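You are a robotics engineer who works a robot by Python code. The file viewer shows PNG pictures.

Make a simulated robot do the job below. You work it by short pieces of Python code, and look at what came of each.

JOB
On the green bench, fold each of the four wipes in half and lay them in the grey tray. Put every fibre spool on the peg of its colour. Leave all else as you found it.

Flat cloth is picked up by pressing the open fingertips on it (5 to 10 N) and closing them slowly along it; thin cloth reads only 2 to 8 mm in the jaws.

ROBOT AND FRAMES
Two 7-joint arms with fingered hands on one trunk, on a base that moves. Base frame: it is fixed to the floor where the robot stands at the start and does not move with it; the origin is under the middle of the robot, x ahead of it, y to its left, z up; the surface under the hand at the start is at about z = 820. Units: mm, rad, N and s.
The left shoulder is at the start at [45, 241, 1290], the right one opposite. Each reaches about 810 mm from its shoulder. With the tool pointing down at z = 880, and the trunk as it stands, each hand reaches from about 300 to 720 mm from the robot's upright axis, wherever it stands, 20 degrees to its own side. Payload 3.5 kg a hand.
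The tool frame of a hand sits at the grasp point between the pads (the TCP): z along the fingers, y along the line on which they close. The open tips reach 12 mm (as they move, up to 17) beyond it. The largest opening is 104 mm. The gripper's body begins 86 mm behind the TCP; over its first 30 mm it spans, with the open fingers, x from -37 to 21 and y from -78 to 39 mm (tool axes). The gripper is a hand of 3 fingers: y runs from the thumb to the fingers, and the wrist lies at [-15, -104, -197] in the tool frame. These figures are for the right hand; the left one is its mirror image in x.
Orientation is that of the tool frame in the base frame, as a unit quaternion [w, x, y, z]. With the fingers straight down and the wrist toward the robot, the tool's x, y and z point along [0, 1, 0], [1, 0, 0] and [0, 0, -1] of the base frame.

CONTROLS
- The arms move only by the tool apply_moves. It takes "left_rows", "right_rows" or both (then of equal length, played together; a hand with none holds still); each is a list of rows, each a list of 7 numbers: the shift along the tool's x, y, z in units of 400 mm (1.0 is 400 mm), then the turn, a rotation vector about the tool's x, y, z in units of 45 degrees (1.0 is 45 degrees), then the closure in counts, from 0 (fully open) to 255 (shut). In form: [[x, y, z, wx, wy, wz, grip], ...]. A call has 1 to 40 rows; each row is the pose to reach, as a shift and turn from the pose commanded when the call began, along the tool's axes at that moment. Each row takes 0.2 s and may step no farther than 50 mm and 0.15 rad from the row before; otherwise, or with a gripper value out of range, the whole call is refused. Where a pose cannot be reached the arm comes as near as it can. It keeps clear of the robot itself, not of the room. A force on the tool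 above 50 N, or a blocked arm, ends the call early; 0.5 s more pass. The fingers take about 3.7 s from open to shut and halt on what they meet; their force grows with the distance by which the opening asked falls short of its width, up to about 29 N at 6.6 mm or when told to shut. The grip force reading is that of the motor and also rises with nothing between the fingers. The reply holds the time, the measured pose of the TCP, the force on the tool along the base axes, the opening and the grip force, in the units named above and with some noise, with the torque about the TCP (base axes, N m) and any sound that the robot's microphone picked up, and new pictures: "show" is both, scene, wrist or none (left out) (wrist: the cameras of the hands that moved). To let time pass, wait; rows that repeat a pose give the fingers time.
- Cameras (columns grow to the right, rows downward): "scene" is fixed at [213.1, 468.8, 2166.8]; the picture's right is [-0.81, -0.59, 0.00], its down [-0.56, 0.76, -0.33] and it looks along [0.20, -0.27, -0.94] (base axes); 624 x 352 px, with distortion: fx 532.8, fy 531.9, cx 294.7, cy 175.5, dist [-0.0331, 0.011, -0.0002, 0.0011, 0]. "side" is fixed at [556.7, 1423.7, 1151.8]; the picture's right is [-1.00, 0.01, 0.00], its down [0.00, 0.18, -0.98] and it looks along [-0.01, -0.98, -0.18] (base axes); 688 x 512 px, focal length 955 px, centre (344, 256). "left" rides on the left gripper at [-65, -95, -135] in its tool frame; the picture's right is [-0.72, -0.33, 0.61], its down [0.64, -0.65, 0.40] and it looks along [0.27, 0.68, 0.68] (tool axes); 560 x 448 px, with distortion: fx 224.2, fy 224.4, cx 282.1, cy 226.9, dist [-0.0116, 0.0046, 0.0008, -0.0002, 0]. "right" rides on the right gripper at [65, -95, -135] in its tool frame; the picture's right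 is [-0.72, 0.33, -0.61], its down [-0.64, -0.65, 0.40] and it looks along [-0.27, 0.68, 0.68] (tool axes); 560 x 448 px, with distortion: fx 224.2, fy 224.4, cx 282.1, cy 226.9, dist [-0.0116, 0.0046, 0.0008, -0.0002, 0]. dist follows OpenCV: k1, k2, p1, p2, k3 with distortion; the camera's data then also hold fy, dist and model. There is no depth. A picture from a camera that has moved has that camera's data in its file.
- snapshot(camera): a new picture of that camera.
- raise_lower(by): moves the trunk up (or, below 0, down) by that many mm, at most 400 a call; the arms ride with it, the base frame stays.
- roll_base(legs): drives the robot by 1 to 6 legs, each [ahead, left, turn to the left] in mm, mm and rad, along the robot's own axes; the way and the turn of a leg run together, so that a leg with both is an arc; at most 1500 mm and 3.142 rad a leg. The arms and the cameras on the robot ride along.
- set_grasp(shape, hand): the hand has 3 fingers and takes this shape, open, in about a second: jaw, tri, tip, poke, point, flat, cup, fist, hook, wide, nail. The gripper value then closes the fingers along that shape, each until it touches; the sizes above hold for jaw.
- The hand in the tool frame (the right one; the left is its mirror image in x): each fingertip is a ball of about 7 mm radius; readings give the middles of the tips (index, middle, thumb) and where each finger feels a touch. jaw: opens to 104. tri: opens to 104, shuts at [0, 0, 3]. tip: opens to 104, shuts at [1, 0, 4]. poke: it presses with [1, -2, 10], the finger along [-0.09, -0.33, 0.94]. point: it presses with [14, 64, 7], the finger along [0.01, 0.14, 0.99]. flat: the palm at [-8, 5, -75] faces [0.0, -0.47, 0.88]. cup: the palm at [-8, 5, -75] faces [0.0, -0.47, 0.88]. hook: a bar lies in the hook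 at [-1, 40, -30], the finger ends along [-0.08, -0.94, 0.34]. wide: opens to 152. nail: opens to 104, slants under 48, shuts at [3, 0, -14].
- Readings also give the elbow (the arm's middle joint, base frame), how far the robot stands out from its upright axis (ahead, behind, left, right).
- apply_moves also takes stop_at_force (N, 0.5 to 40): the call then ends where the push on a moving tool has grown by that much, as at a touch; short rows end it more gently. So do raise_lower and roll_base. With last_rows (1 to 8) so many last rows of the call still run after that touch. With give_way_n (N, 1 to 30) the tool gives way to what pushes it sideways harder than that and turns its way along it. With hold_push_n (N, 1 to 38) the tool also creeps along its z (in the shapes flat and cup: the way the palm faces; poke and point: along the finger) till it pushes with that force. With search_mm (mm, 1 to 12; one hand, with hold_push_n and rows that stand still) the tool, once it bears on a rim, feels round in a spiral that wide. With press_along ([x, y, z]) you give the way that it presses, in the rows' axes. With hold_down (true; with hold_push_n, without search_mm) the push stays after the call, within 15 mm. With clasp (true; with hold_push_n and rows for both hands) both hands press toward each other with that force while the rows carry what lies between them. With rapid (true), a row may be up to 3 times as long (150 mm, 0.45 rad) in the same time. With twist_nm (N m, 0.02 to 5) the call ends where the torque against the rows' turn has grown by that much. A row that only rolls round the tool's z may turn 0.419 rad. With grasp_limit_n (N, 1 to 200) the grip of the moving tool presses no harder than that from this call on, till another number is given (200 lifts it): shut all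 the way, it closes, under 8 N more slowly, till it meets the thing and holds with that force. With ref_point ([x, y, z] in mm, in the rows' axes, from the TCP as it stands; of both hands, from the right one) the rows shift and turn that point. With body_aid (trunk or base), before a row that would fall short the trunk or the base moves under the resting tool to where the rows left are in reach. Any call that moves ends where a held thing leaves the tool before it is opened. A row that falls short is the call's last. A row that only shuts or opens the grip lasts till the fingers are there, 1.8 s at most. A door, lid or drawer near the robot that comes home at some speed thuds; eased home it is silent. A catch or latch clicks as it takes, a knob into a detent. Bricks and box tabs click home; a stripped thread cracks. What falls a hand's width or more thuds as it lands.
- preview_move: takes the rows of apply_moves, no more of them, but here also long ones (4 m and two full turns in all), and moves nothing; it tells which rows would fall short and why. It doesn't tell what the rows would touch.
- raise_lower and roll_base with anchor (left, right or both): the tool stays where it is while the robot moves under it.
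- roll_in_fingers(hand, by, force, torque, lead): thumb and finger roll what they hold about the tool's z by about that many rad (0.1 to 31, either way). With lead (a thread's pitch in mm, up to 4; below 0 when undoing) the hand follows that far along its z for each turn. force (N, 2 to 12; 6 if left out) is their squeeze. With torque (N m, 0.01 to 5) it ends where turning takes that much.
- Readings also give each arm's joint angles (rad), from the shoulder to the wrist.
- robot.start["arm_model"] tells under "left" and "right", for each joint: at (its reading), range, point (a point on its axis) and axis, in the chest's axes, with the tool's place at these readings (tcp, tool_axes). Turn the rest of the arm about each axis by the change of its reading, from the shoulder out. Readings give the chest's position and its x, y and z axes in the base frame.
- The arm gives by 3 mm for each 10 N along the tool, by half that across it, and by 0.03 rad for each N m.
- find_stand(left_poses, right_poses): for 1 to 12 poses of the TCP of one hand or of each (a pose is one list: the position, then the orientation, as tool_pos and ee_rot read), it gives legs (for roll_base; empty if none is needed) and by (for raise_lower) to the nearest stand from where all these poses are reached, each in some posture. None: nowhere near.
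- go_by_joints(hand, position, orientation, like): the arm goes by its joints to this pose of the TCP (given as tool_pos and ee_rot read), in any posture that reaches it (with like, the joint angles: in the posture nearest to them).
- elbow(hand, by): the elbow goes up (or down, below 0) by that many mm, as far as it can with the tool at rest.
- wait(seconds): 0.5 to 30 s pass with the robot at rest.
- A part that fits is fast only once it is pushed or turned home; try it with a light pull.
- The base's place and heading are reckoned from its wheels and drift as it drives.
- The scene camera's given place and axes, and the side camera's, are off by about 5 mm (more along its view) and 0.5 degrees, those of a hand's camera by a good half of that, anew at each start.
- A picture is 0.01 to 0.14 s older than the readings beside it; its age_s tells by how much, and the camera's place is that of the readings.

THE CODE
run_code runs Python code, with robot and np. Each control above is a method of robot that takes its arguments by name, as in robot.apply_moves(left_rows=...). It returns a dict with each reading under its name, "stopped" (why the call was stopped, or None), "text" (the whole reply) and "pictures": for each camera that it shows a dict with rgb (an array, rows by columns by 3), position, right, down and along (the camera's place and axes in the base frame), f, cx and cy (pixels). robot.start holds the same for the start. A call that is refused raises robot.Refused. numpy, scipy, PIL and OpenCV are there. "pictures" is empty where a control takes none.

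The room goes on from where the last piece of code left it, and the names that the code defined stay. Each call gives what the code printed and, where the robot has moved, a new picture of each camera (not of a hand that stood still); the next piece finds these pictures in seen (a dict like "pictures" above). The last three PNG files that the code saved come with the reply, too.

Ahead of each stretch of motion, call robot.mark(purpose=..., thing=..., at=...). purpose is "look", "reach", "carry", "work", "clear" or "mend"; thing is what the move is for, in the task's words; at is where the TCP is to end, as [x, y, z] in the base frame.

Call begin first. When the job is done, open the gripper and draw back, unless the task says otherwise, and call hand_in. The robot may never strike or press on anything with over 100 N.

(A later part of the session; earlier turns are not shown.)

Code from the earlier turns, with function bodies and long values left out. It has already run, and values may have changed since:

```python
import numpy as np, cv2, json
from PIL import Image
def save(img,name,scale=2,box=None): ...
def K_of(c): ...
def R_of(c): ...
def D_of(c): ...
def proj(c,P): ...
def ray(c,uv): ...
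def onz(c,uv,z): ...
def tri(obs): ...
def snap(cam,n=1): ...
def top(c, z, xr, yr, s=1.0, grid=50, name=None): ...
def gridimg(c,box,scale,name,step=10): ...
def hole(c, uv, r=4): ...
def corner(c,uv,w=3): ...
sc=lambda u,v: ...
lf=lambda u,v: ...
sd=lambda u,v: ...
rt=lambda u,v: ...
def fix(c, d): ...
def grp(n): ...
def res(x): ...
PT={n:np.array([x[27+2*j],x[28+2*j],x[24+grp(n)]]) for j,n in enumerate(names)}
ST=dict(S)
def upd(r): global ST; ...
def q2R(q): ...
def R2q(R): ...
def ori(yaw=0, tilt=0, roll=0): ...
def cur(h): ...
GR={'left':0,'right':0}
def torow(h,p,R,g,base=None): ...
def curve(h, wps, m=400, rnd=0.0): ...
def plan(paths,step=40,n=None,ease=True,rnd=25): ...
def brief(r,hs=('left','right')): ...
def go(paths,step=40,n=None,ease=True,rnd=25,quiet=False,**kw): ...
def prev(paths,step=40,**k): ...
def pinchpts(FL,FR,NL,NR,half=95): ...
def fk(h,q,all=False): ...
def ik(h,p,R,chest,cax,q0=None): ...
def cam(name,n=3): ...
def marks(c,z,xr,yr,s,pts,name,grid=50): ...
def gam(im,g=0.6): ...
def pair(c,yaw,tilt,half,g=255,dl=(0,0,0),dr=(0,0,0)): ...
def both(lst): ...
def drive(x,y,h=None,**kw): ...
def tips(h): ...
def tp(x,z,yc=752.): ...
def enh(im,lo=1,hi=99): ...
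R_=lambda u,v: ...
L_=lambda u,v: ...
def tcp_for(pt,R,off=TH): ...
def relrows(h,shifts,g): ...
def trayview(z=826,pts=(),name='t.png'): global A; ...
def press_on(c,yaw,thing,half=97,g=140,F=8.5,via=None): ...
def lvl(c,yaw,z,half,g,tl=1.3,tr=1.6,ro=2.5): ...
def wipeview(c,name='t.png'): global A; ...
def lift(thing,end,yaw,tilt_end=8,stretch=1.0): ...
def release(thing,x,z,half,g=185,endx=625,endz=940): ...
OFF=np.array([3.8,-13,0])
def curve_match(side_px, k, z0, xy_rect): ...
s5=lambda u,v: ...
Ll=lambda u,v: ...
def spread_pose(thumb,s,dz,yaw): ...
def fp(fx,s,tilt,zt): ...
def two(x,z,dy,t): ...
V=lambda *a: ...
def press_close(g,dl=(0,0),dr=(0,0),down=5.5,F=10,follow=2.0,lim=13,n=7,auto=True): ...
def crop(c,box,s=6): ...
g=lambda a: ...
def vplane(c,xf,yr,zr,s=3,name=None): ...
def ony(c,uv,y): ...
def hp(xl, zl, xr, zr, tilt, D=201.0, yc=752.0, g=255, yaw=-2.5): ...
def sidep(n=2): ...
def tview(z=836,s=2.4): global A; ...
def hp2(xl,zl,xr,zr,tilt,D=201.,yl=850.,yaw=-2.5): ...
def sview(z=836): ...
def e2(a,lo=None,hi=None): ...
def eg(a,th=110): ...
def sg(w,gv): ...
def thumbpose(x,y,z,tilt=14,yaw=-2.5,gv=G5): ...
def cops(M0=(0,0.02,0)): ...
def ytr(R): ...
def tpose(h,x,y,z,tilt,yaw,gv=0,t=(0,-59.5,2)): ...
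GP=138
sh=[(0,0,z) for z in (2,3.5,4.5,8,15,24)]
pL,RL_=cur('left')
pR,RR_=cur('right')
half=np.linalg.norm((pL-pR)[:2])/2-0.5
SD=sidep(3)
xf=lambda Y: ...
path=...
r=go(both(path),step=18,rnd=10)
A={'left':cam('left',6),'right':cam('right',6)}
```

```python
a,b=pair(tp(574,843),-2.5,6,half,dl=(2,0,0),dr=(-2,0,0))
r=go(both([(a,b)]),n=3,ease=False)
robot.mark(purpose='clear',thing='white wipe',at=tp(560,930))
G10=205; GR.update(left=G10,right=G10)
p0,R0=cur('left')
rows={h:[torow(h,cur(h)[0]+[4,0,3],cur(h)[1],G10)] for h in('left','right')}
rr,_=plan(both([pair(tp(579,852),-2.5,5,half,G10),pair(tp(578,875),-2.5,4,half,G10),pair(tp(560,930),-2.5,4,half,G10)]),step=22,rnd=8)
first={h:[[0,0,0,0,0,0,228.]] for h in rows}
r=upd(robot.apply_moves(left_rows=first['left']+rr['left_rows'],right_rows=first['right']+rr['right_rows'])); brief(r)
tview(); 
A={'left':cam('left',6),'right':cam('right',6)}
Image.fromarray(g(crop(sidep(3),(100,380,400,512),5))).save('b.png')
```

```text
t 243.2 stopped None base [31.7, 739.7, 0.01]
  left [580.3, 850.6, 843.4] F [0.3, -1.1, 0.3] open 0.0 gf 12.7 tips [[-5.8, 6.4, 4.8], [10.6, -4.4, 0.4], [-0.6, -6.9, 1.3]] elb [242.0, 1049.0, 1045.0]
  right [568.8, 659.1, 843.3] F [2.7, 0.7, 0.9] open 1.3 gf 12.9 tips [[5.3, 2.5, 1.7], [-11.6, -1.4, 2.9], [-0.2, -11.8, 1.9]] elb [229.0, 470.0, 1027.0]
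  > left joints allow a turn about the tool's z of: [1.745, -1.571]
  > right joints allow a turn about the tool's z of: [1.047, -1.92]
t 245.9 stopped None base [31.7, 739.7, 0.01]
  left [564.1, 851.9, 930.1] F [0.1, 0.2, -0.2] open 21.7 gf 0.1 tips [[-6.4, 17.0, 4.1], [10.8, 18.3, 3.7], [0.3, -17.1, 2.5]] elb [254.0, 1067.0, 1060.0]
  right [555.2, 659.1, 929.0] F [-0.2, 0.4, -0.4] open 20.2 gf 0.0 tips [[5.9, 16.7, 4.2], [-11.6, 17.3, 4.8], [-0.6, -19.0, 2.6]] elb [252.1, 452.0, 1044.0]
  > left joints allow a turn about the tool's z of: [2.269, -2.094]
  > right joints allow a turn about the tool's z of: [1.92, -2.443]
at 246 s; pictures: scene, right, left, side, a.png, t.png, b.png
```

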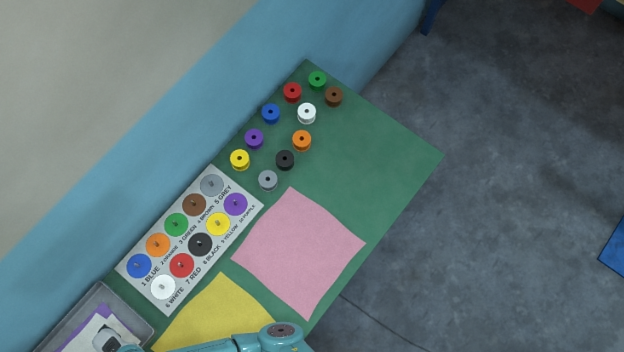

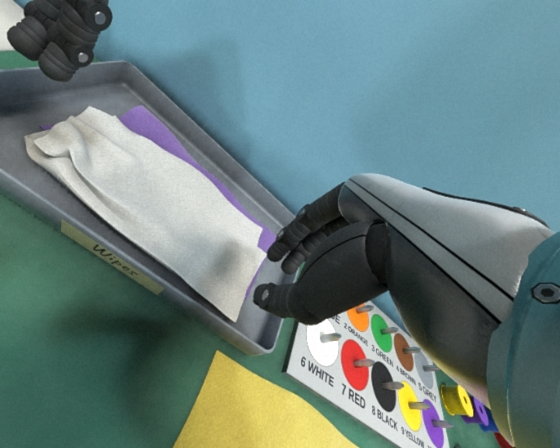

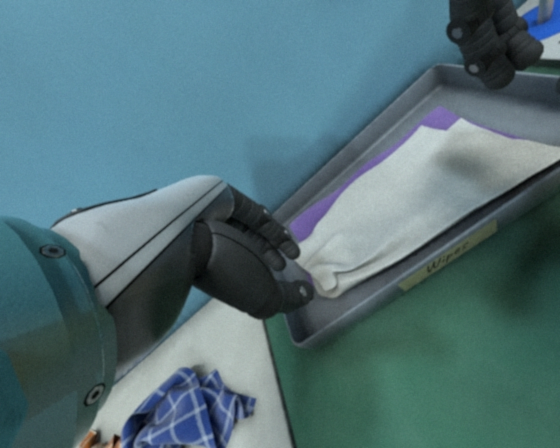

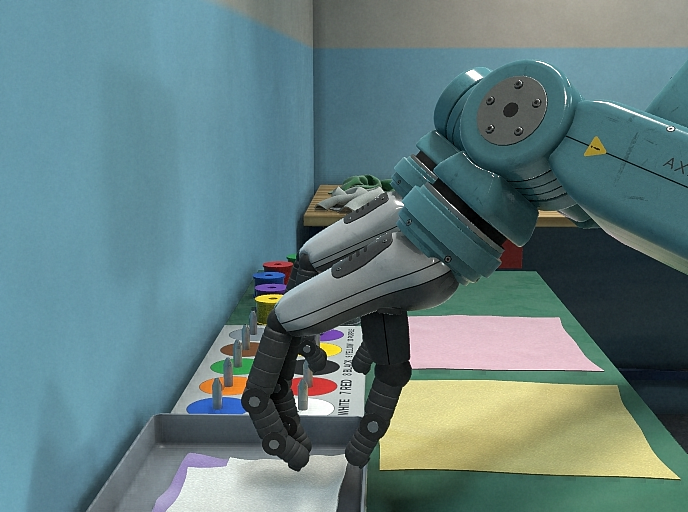

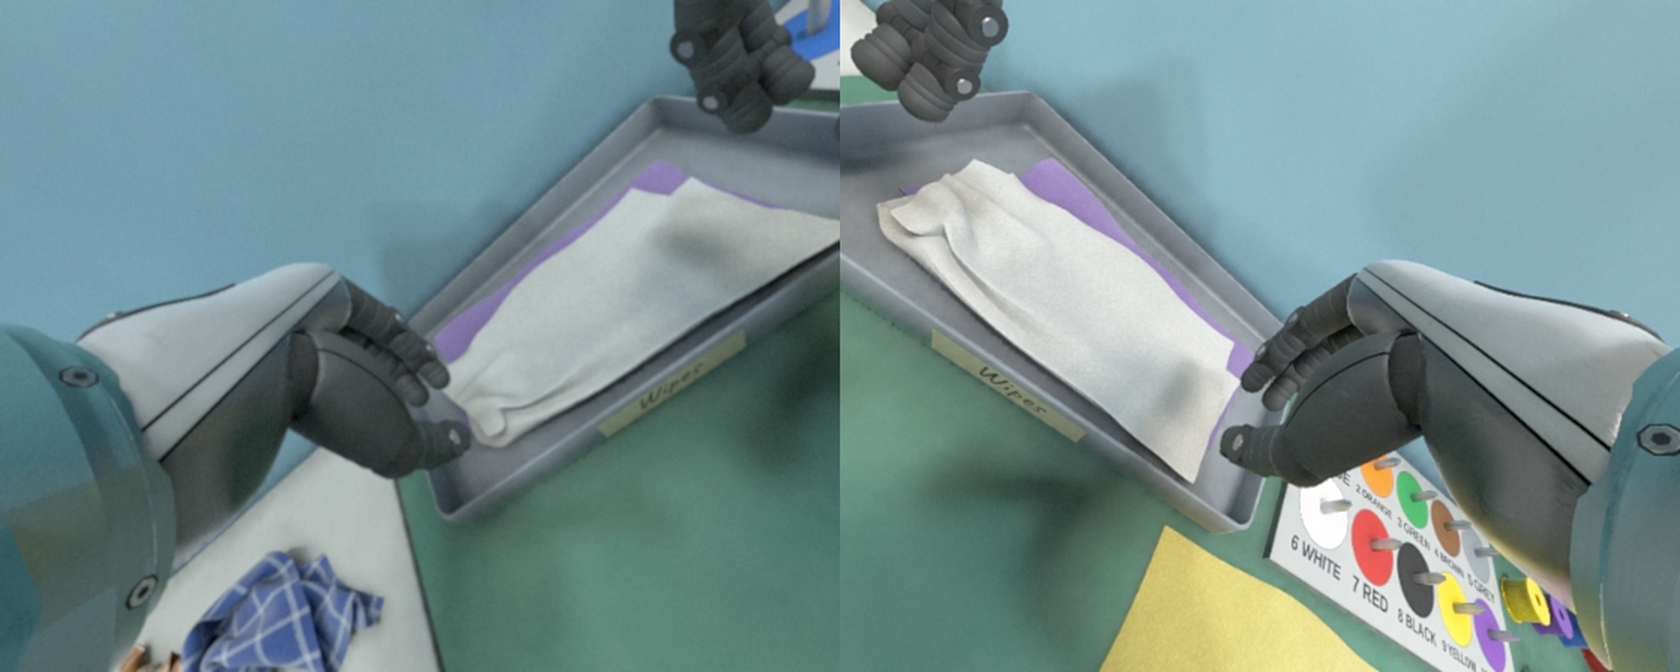

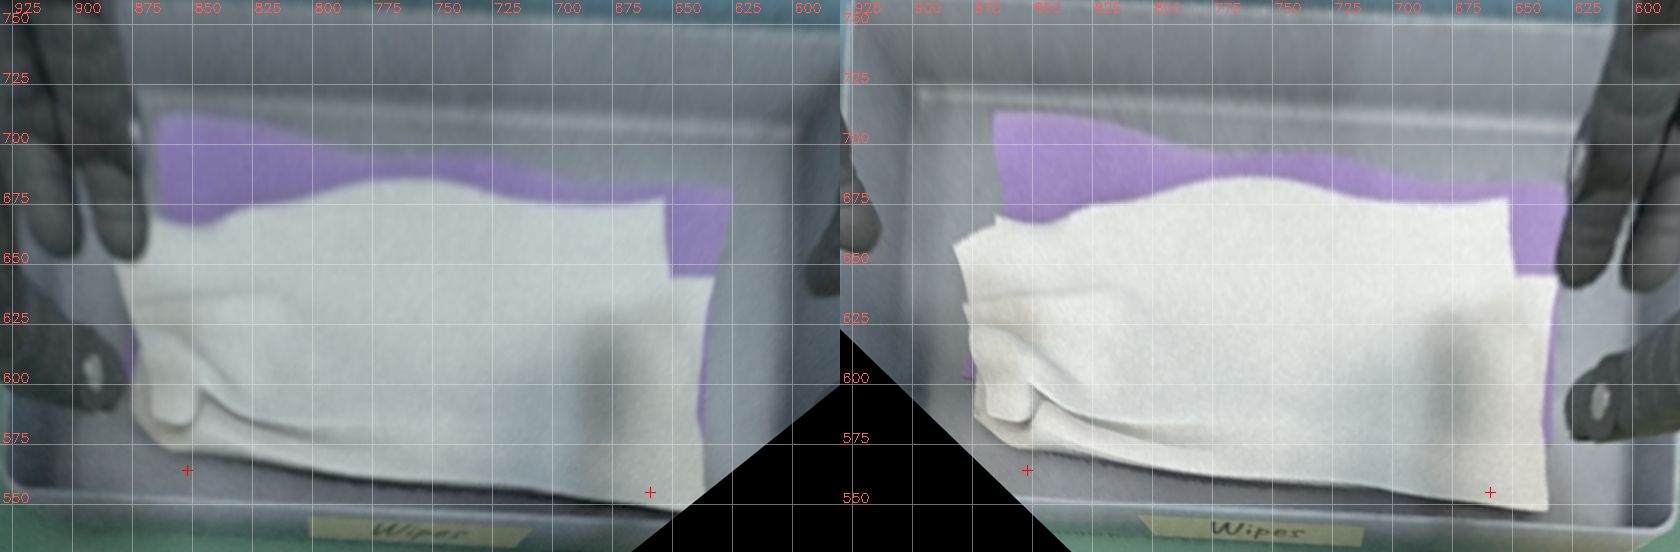

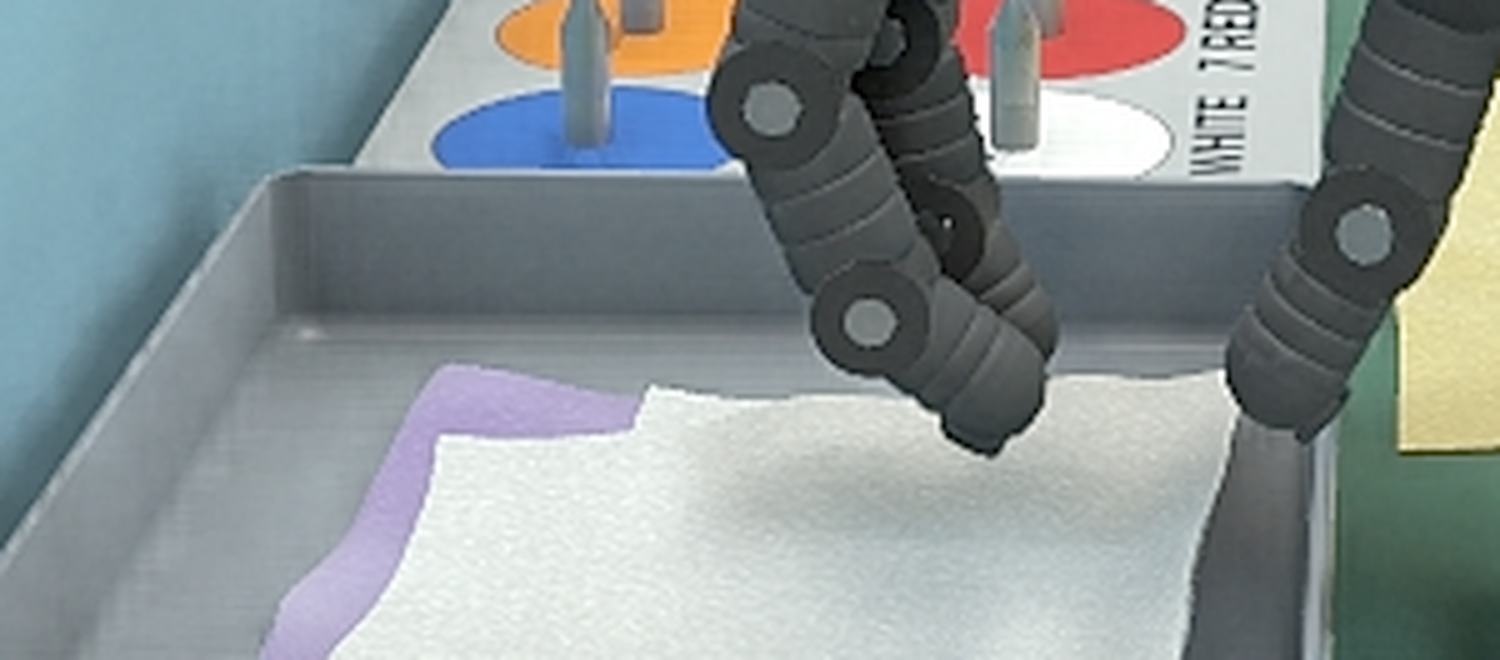

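```python
ye={k:np.array(PT['ye'+k][:2])+OFF[:2] for k in('FL','FR','NR') }
print(ye,[k for k in PT if k.startswith('ye')])
cy=np.array([386.5,522]); yw=-4.6
w0=pair([470,700,930],-3,3,96,GP); w1=lvl(cy,yw,875,96,GP,0.5,0.6,2.3); w2=lvl(cy,yw,833,96,GP,0.5,0.6,2.3)
prev(both([w0,w1,w2]),step=35)
for by in (680,640,600):
    print(by)
q=lambda w:list(map(float,w[0]))+list(map(float,R2q(w[1])))
t1=pair(tp(695,872),-2.5,15,96); t2=pair(tp(520,950),-2.5,10,96)
print(robot.find_stand(left_poses=[q(w2[0]),q(t1[0]),q(t2[0])],right_poses=[q(w2[1]),q(t1[1]),q(t2[1])])['text'])
```

```text
{'FL': array([521.59060907, 635.46076977]), 'FR': array([502.99848241, 387.02373053]), 'NR': array([251.43977872, 408.63809451])} ['yeFL', 'yeFR', 'yeNR']
14 rows: every row is in reach
left fingertips at the last pose, as now bent (base frame): [[411.0, 610.0, 829.0], [413.0, 627.0, 830.0], [377.0, 619.0, 830.0]]
right fingertips at the last pose, as now bent (base frame): [[396.0, 431.0, 829.0], [395.0, 414.0, 830.0], [361.0, 428.0, 830.0]]
680
640
600
legs: [[75.0, 0.0, 0.0]]
by: 0.0
at 246 s; pictures: scene, side
```

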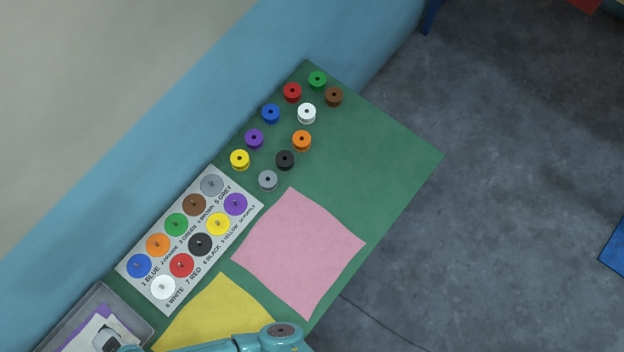

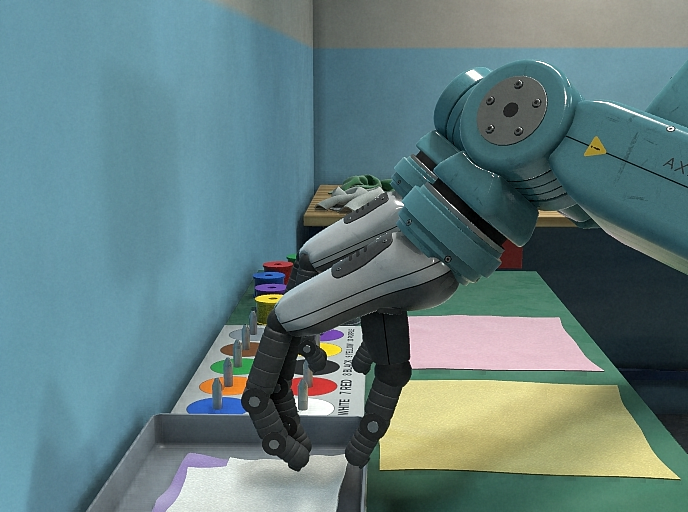

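```python
robot.mark(purpose='reach',thing='yellow wipe',at=[386.5,522.,832.5])
w0=pair([455,660,925],-3.5,2,96,165); w1=lvl(cy,yw,890,96,GP,0.5,0.6,2.3)
r=go(both([w0,w1]),step=36,rnd=40)
print([ytr(cur(h)[1]) for h in('left','right')])
wipeview((390,520))
S=cam('scene',5); S=dict(S); S['position']=np.array(S['position'])+OFF
```

```text
t 248.8 stopped None base [31.7, 739.7, 0.01]
  left [394.9, 617.1, 890.2] F [-0.2, 0.0, -0.1] open 47.2 gf 0.1 tips [[-6.3, 31.4, 4.2], [10.5, 30.5, 3.6], [-0.6, -32.5, 2.8]] elb [251.0, 909.0, 1053.0]
  right [379.1, 426.9, 891.0] F [-0.2, 0.5, -0.2] open 46.4 gf 0.2 tips [[6.0, 30.3, 3.7], [-11.6, 31.2, 4.5], [0.1, -30.9, 3.1]] elb [70.0, 240.0, 1134.0]
  > left joints allow a turn about the tool's z of: [2.618, -0.175]
  > right joints allow a turn about the tool's z of: [1.047, -4.189]
[array([-4.72,  0.8 ,  2.22]), array([-4.45,  0.4 , -1.93])]
at 249 s; pictures: scene, right, left, side, t.png
```

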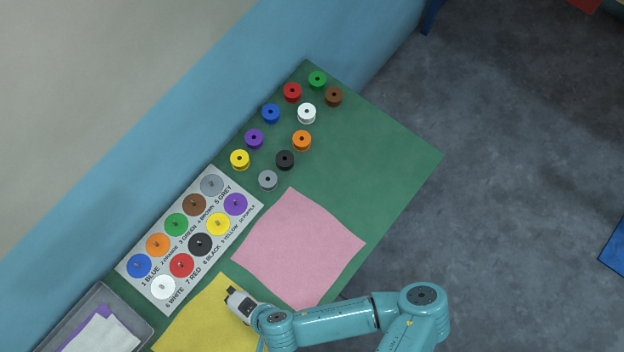

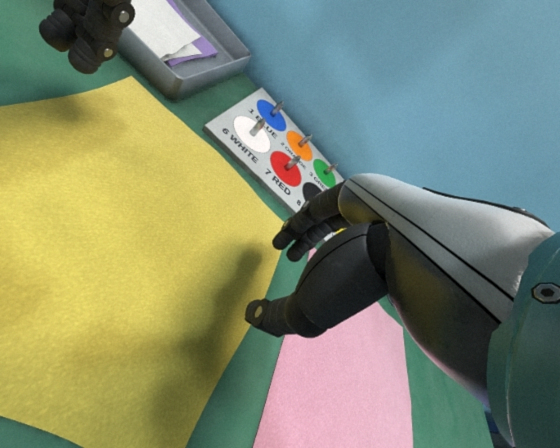

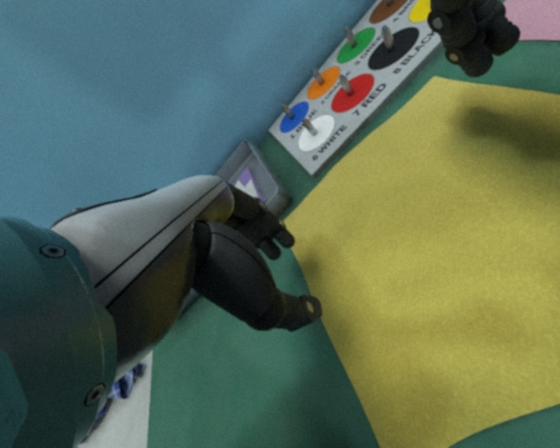

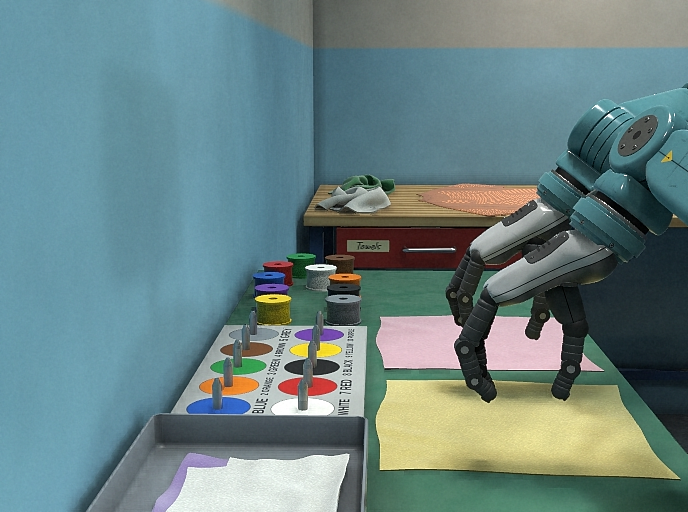

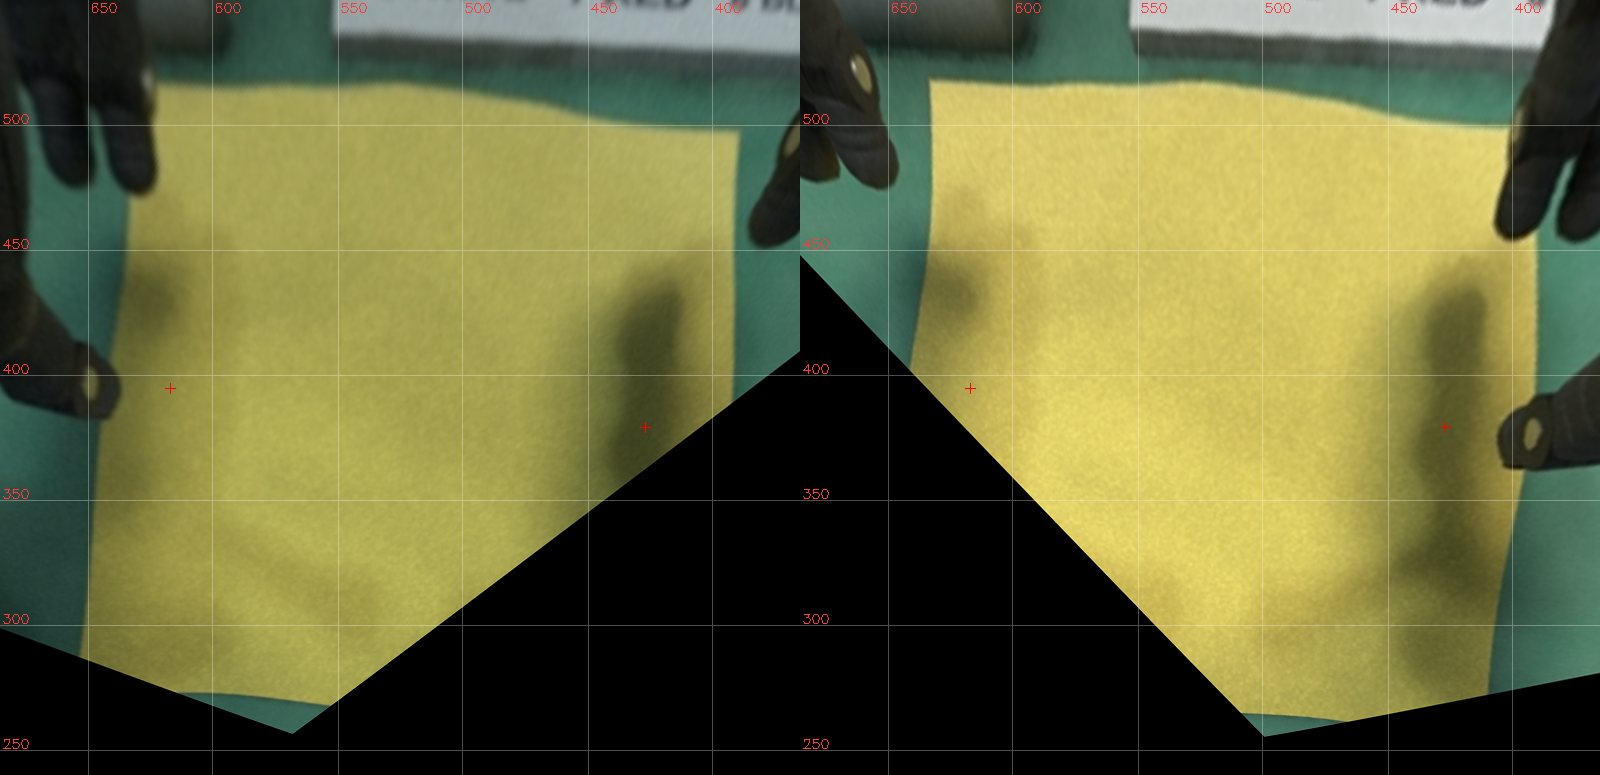

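```python
cy=(386.3,517); yw=-4.9
w1=lvl(cy,yw,856,96,GP,0.45,0.55,2.3); w2=lvl(cy,yw,838,96,GP,0.45,0.55,2.3)
r=go(both([w1,w2]),step=22,quiet=True)
print([ytr(cur(h)[1]) for h in('left','right')],ST['left_tool_pos'],ST['right_tool_pos'])
cop=press_close(GP,F=10,auto=False)
print([ytr(cur(h)[1]) for h in('left','right')]); print(tips('left').round(1),tips('right').round(1))
```

```text
[array([-4.71,  0.15,  2.2 ]), array([-4.93,  0.6 , -2.57])] [393.9, 612.7, 838.0] [377.6, 420.7, 837.0]
t 251.7 stopped None base [31.7, 739.7, 0.01]
  left [393.7, 612.5, 832.5] F [0.6, 1.5, 10.7] open 46.9 gf 0.1 tips [[-6.3, 31.4, 4.2], [10.5, 30.5, 3.6], [-0.1, -30.7, 2.6]] elb [254.0, 905.0, 1057.0]
  right [378.6, 421.6, 832.6] F [-1.1, -0.9, 10.9] open 48.1 gf 0.1 tips [[5.9, 31.0, 4.1], [-11.6, 31.2, 4.5], [-0.1, -32.4, 2.9]] elb [60.0, 259.0, 1106.0]
  > left joints allow a turn about the tool's z of: [2.269, -0.175]
  > right joints allow a turn about the tool's z of: [1.396, -0.698]
left cop 1.3 [-0.02 -0.02 -0.03]
right cop -24.6 [0.09 0.28 0.05]
[array([-4.71,  0.32,  2.04]), array([-4.69,  0.51, -2.49])]
[[424.5 603.8 828.3]
 [425.  620.6 829.4]
 [363.1 615.  829.7]] [[410.  424.8 828.5]
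 [408.8 407.3 828.9]
 [346.3 424.  829.4]]
at 252 s; pictures: scene, right, left, side
```

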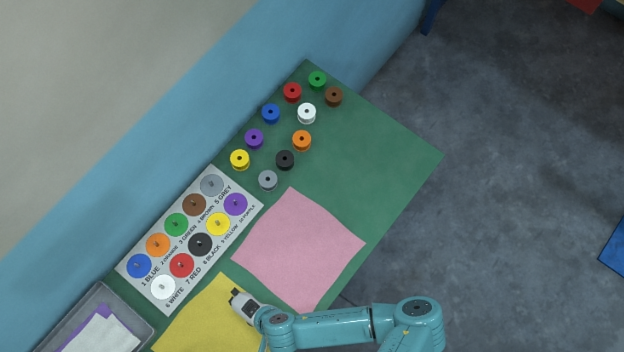

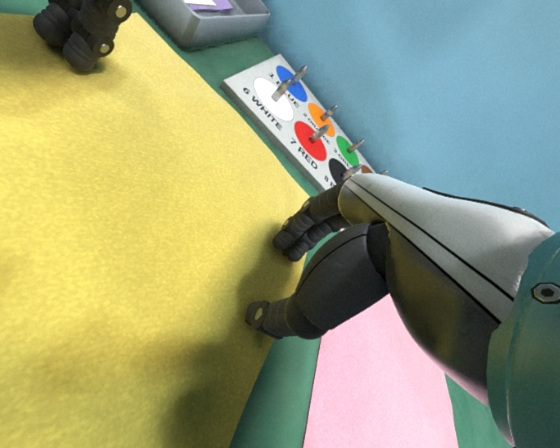

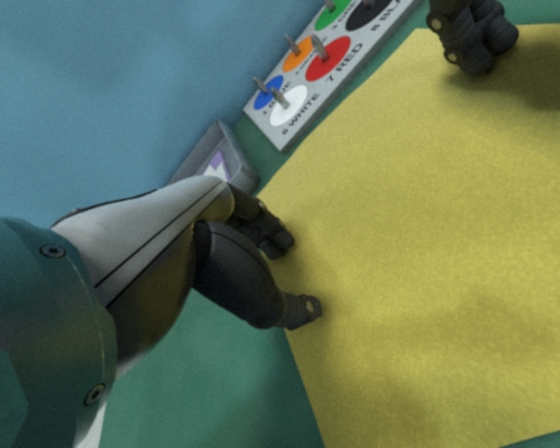

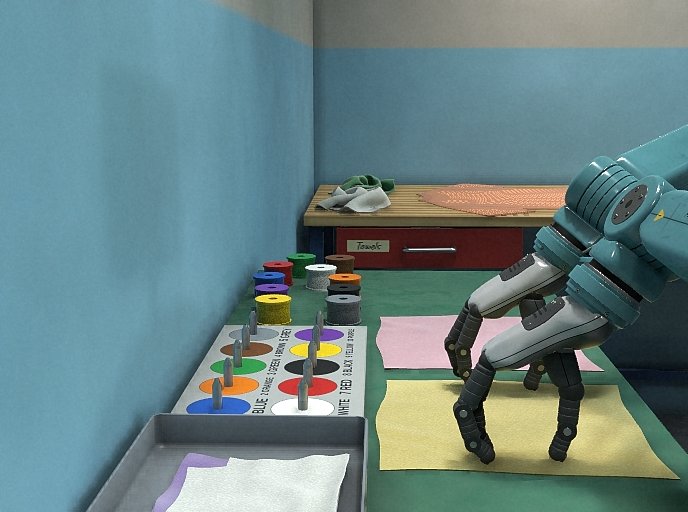

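```python
robot.mark(purpose='work',thing='yellow wipe',at=[386.3,517.,832.])
zs=np.linspace(0.3,1.8,10); gs=[GP]+[255]*9
rl=[[0,0,(z-0.1)/400,-0.35/45,0,0,gv] for z,gv in zip(zs,gs)]
rr=[[0,0,(z-0.1)/400,0.55/45,0,0,gv] for z,gv in zip(zs,gs)]
r=upd(robot.apply_moves(left_rows=rl,right_rows=rr,grasp_limit_n=13)); brief(r); GR.update(left=255,right=255)
cops((0,-0.01,0))
wipeview((390,520))
A={'left':cam('left',4),'right':cam('right',4)}
Image.fromarray(np.hstack([g(crop(A['left'],(260,0,560,400),3)),g(crop(A['right'],(0,0,300,400),3))])).save('a.png')
```

```text
t 254.4 stopped stopped in row 4 (left hand): the held thing left the tool; the commanded pose is now the measured one base [31.7, 739.7, 0.01]
  left [394.1, 610.2, 832.9] F [-2.3, 0.6, 3.5] open 14.5 gf 0.0 tips [[-5.8, 26.6, 4.6], [11.6, 10.1, 4.3], [1.4, -12.4, 3.0]] elb [253.0, 904.0, 1057.0]
  right [377.3, 421.9, 832.5] F [-0.5, 0.0, 3.9] open 15.1 gf 12.9 tips [[5.7, 4.5, 0.9], [-10.7, 8.2, 2.0], [0.0, -12.1, 0.0]] elb [60.0, 259.0, 1107.0]
  > left joints allow a turn about the tool's z of: [1.396, -0.175]
  > right joints allow a turn about the tool's z of: [1.571, -0.698]
  > stopped in row 4 (left hand): the held thing left the tool; the commanded pose is now the measured one
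left F [-2.3  0.6  3.5] M [-0.04  0.01 -0.03] cop 4.4 [None, None, [-2.6, -14.9, 12.3]]
right F [-0.5  0.   3.9] M [ 0.02 -0.05  0.  ] cop 14.2 [None, None, [0.5, -29.9, -14.9]]
at 254 s; pictures: scene, right, left, side, t.png, a.png
```

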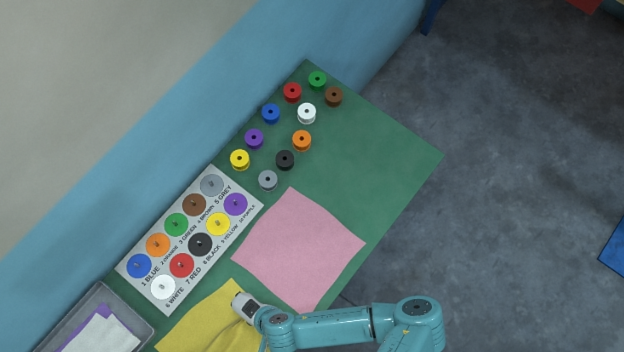

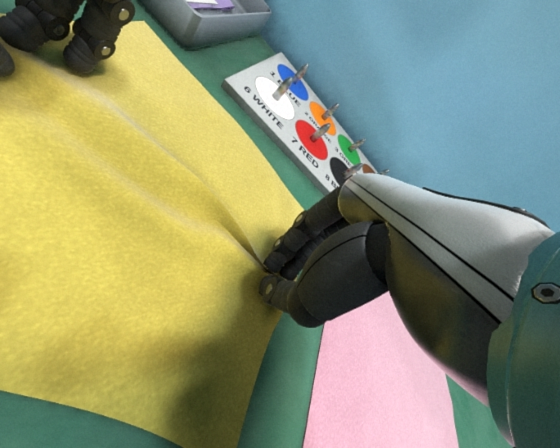

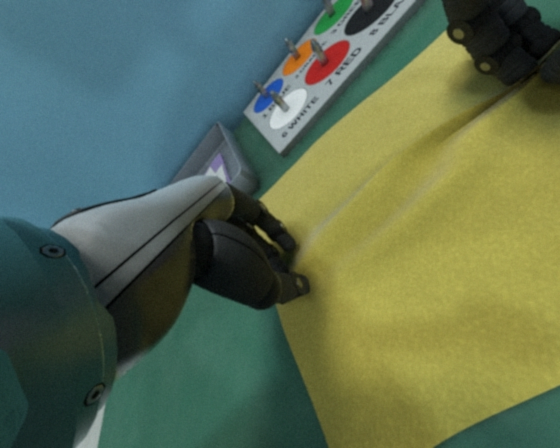

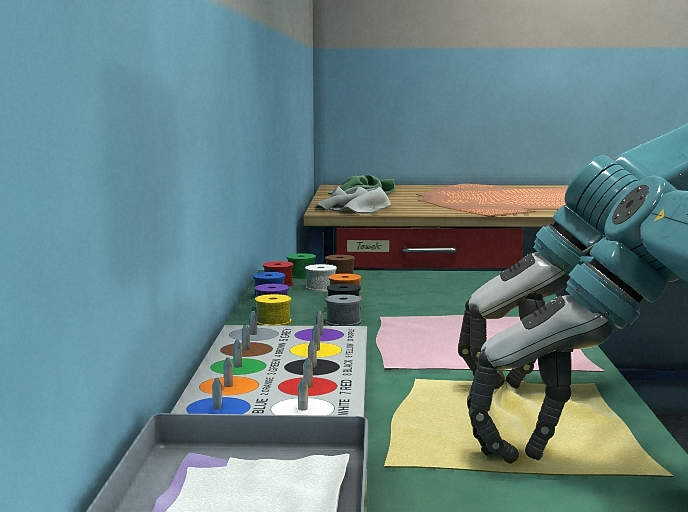

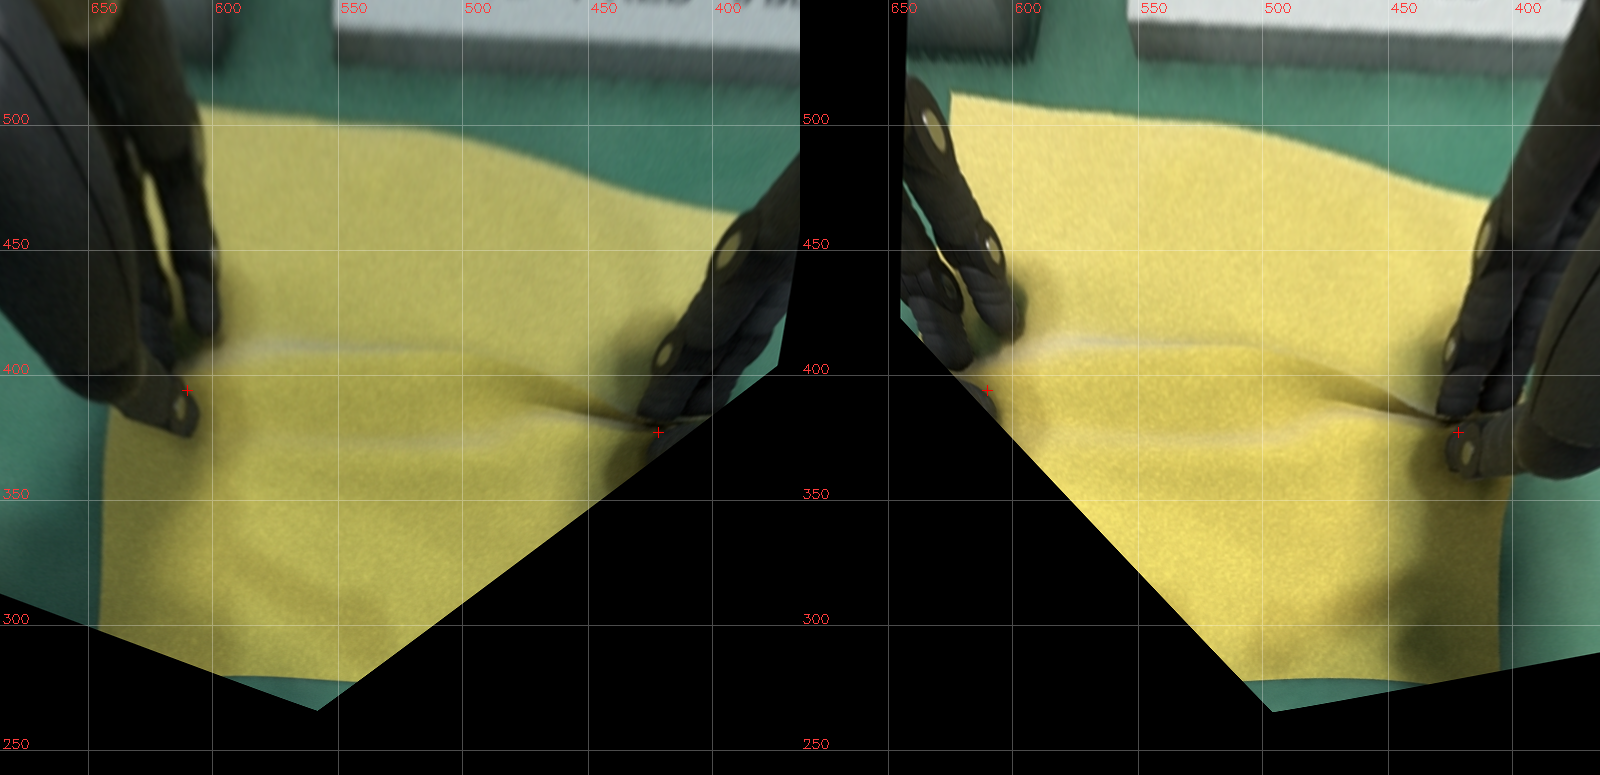

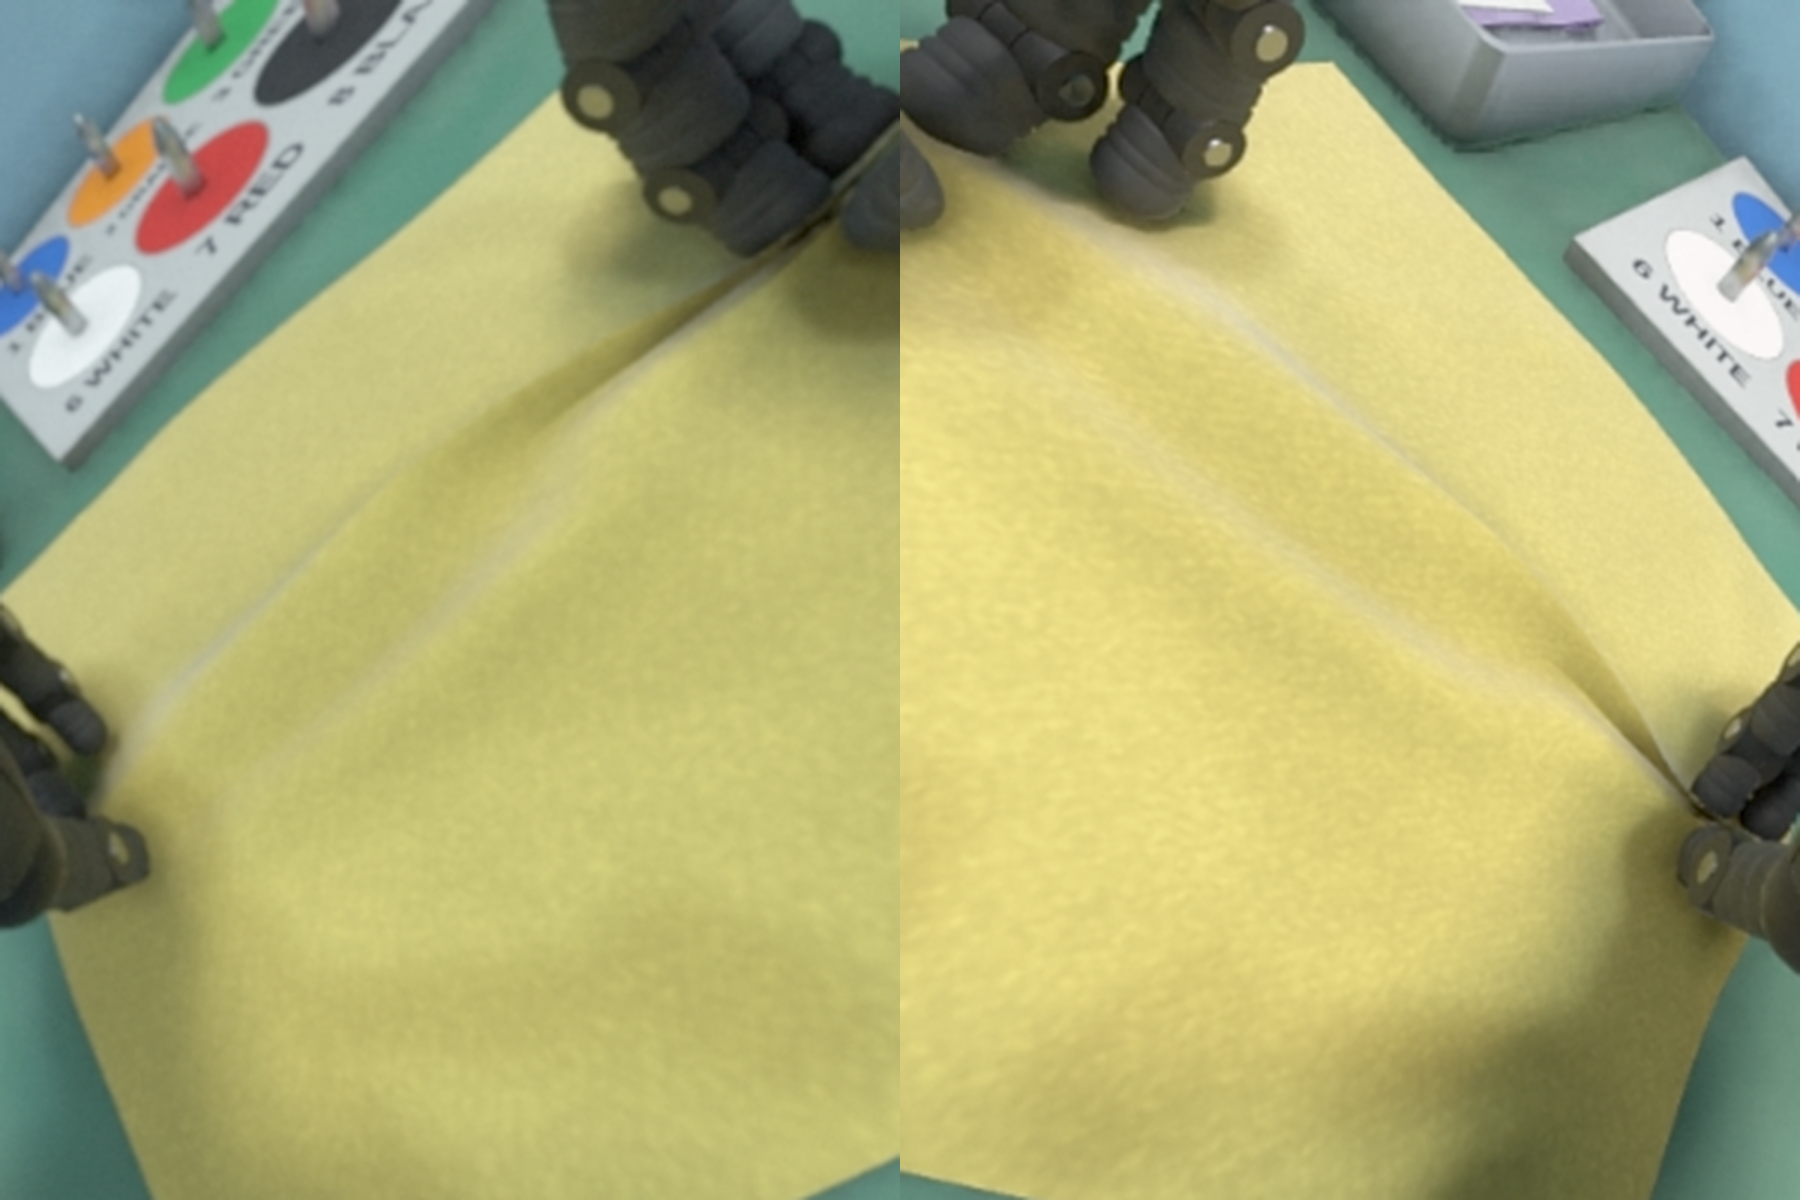

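```python
import inspect
print(ST['text'])
wipeview((386,516))
Image.fromarray(np.hstack([A['left']['rgb'],A['right']['rgb']])).resize((1680,672),Image.LANCZOS).save('a.png')
```

```text
clock: 254.4
left_tool_pos: [394.1, 610.2, 832.9]
left_ee_rot: [-0.006, 0.736, 0.676, 0.017]
left_contact_force: [-2.3, 0.6, 3.5]
left_moment: [-0.04, 0.0, -0.03]
left_opening: 14.5
left_grip_force: 0.0
left_shape: jaw
left_fingertips: [[-5.8, 26.6, 4.6], [11.6, 10.1, 4.3], [1.4, -12.4, 3.0]]
left_touch: [-, -, [-2.6, -14.9, 12.3]]
left_joint angles: [0.719, -0.169, -1.536, 1.354, -0.016, -1.492, 1.442]
left_elbow: [253.0, 904.0, 1057.0]
right_tool_pos: [377.3, 421.9, 832.5]
right_ee_rot: [0.015, 0.736, 0.677, -0.015]
right_contact_force: [-0.5, 0.0, 3.9]
right_moment: [0.02, -0.06, 0.0]
right_opening: 15.1
right_grip_force: 12.9
right_shape: jaw
right_fingertips: [[5.7, 4.5, 0.9], [-10.7, 8.2, 2.0], [0.0, -12.1, 0.0]]
right_joint angles: [-0.19, 0.965, -0.445, 2.128, 0.089, -1.0, 1.019]
right_elbow: [60.0, 259.0, 1107.0]
left joints allow a turn about the tool's z of: [1.396, -0.175]
right joints allow a turn about the tool's z of: [1.571, -0.698]
trunk travel left (down, up): [-385.0, 369.0]
robot x, y, heading: [31.7, 739.7, 0.01]
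stands out: [410.0, 240.0, 300.0, 560.0]
chest position: [56.6, 740.6, 1290.6]
chest axes: [[0.9976, 0.0094, -0.0692], [-0.0095, 1.0, -0.0003], [0.0692, 0.001, 0.9976]]
stopped in row 4 (left hand): the held thing left the tool; the commanded pose is now the measured one
at 254 s; pictures: t.png, a.png
```

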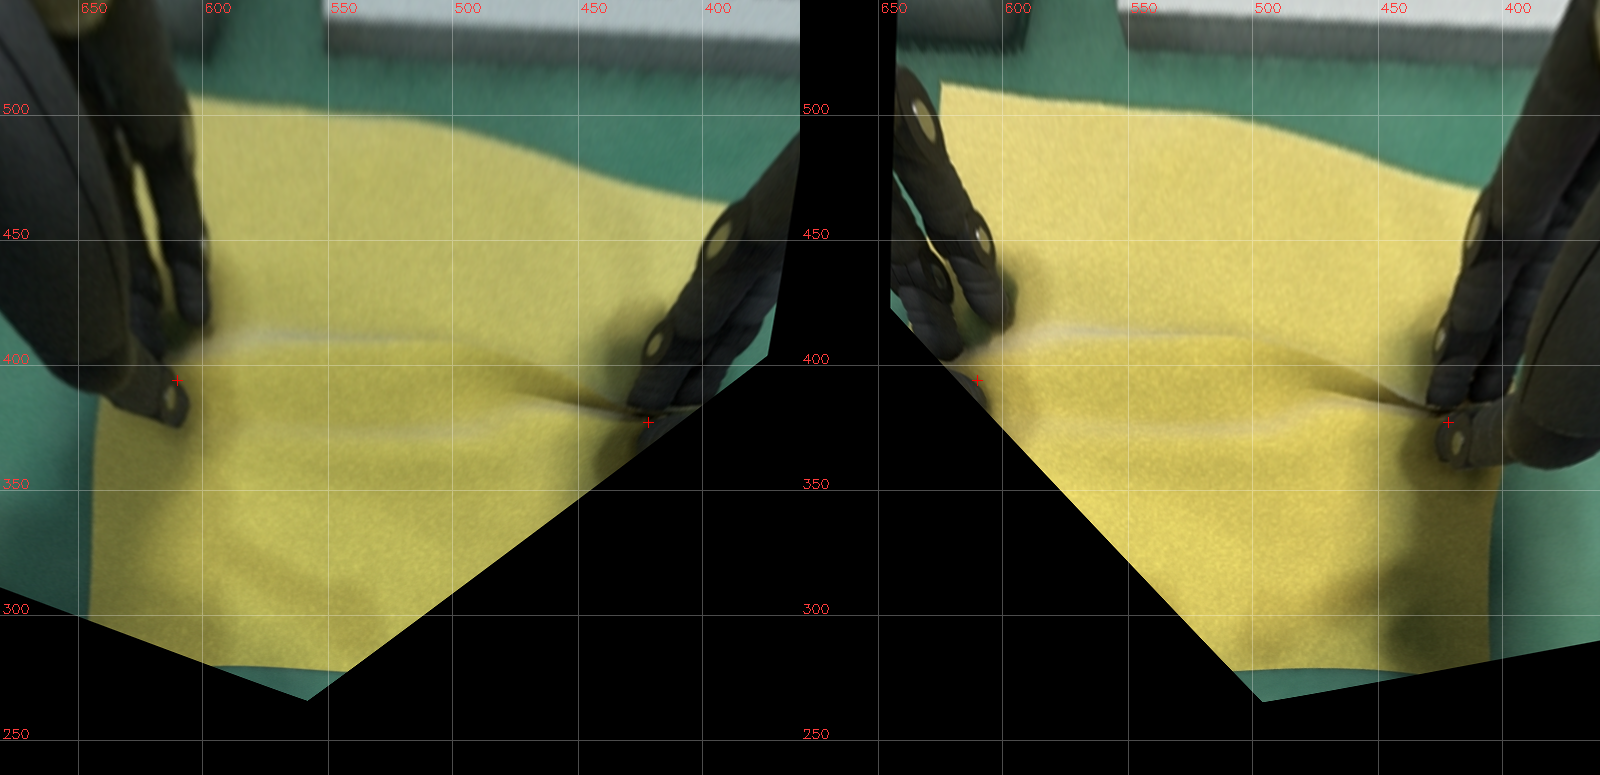

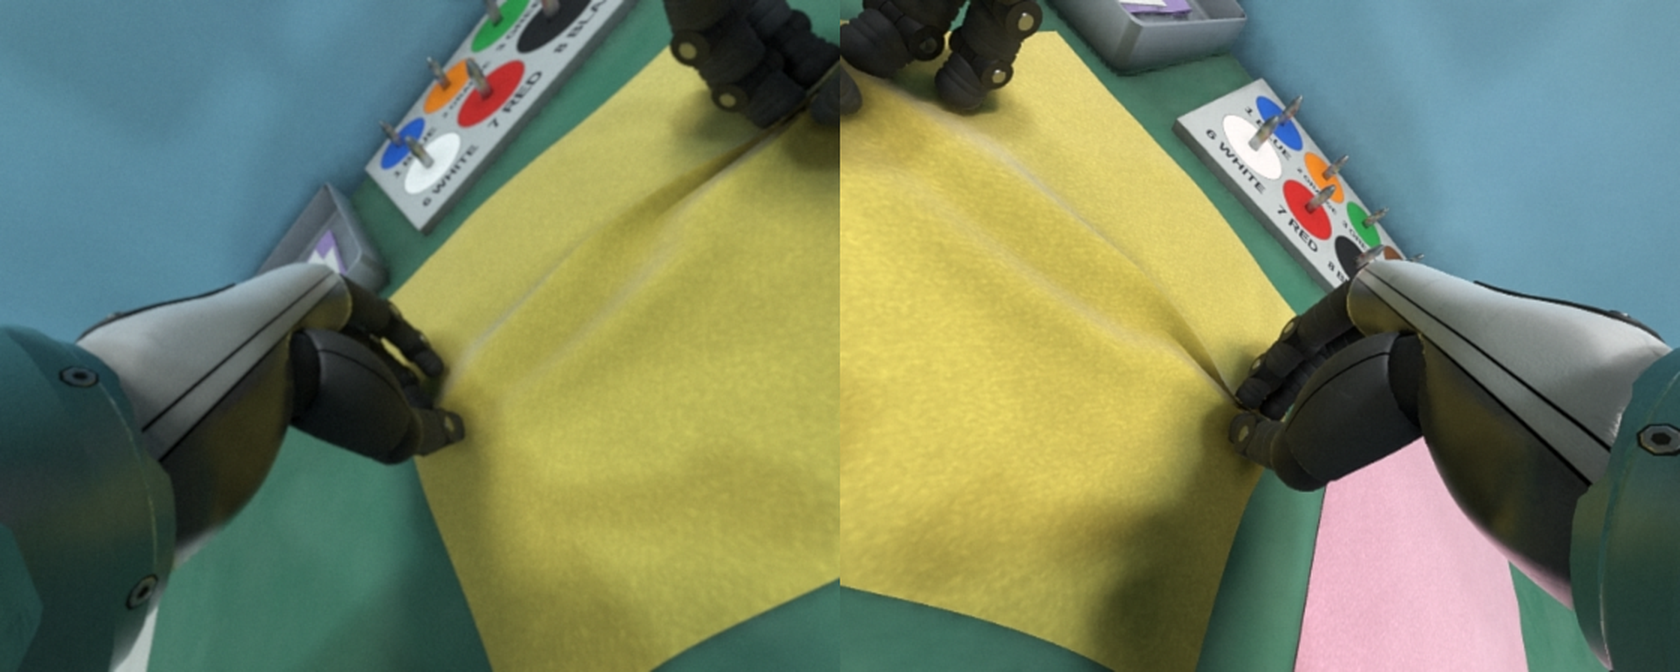

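```python
print(ytr(cur('left')[1]),ytr(cur('right')[1]))
robot.mark(purpose='reach',thing='yellow wipe',at=[394.0,610.0,831.0])
rows=[[0,0,z/400,0.15/45,0,0,gg] for z,gg in [(1.2,221),(2.0,221),(2.2,255),(2.4,255),(2.5,255),(2.6,255),(2.6,255)]]
r=upd(robot.apply_moves(left_rows=rows,grasp_limit_n=13)); brief(r); cops()
wipeview((386,516))
Image.fromarray(np.hstack([A['left']['rgb'],A['right']['rgb']])).resize((1680,672),Image.LANCZOS).save('a.png')
```

```text
[-4.88  0.81  1.9 ] [-4.78  0.1  -2.43]
t 257.4 stopped None base [31.7, 739.7, 0.01]
  left [394.3, 610.3, 831.3] F [-1.5, 0.6, 4.9] open 1.3 gf 12.9 tips [[-5.9, 9.6, 2.4], [11.2, 4.3, 3.0], [1.0, 2.3, 1.1]] elb [253.0, 904.0, 1056.0]
  right [378.9, 422.5, 834.6] F [1.7, 0.1, 6.9] open 4.6 gf 13.1 tips [[4.3, 3.0, 2.4], [-11.0, 4.3, 3.1], [-0.1, -12.8, 2.1]] elb [60.0, 259.0, 1106.0]
  > left joints allow a turn about the tool's z of: [1.396, -0.175]
left F [-1.5  0.6  4.9] M [-0.06 -0.08 -0.02] cop 19.7 [None, None, [-2.6, -14.9, 12.3]]
right F [1.7 0.1 6.9] M [ 0.   -0.06  0.  ] cop 6.0 [None, None, [0.5, -29.9, -14.9]]
at 257 s; pictures: scene, right, left, side, t.png, a.png
```

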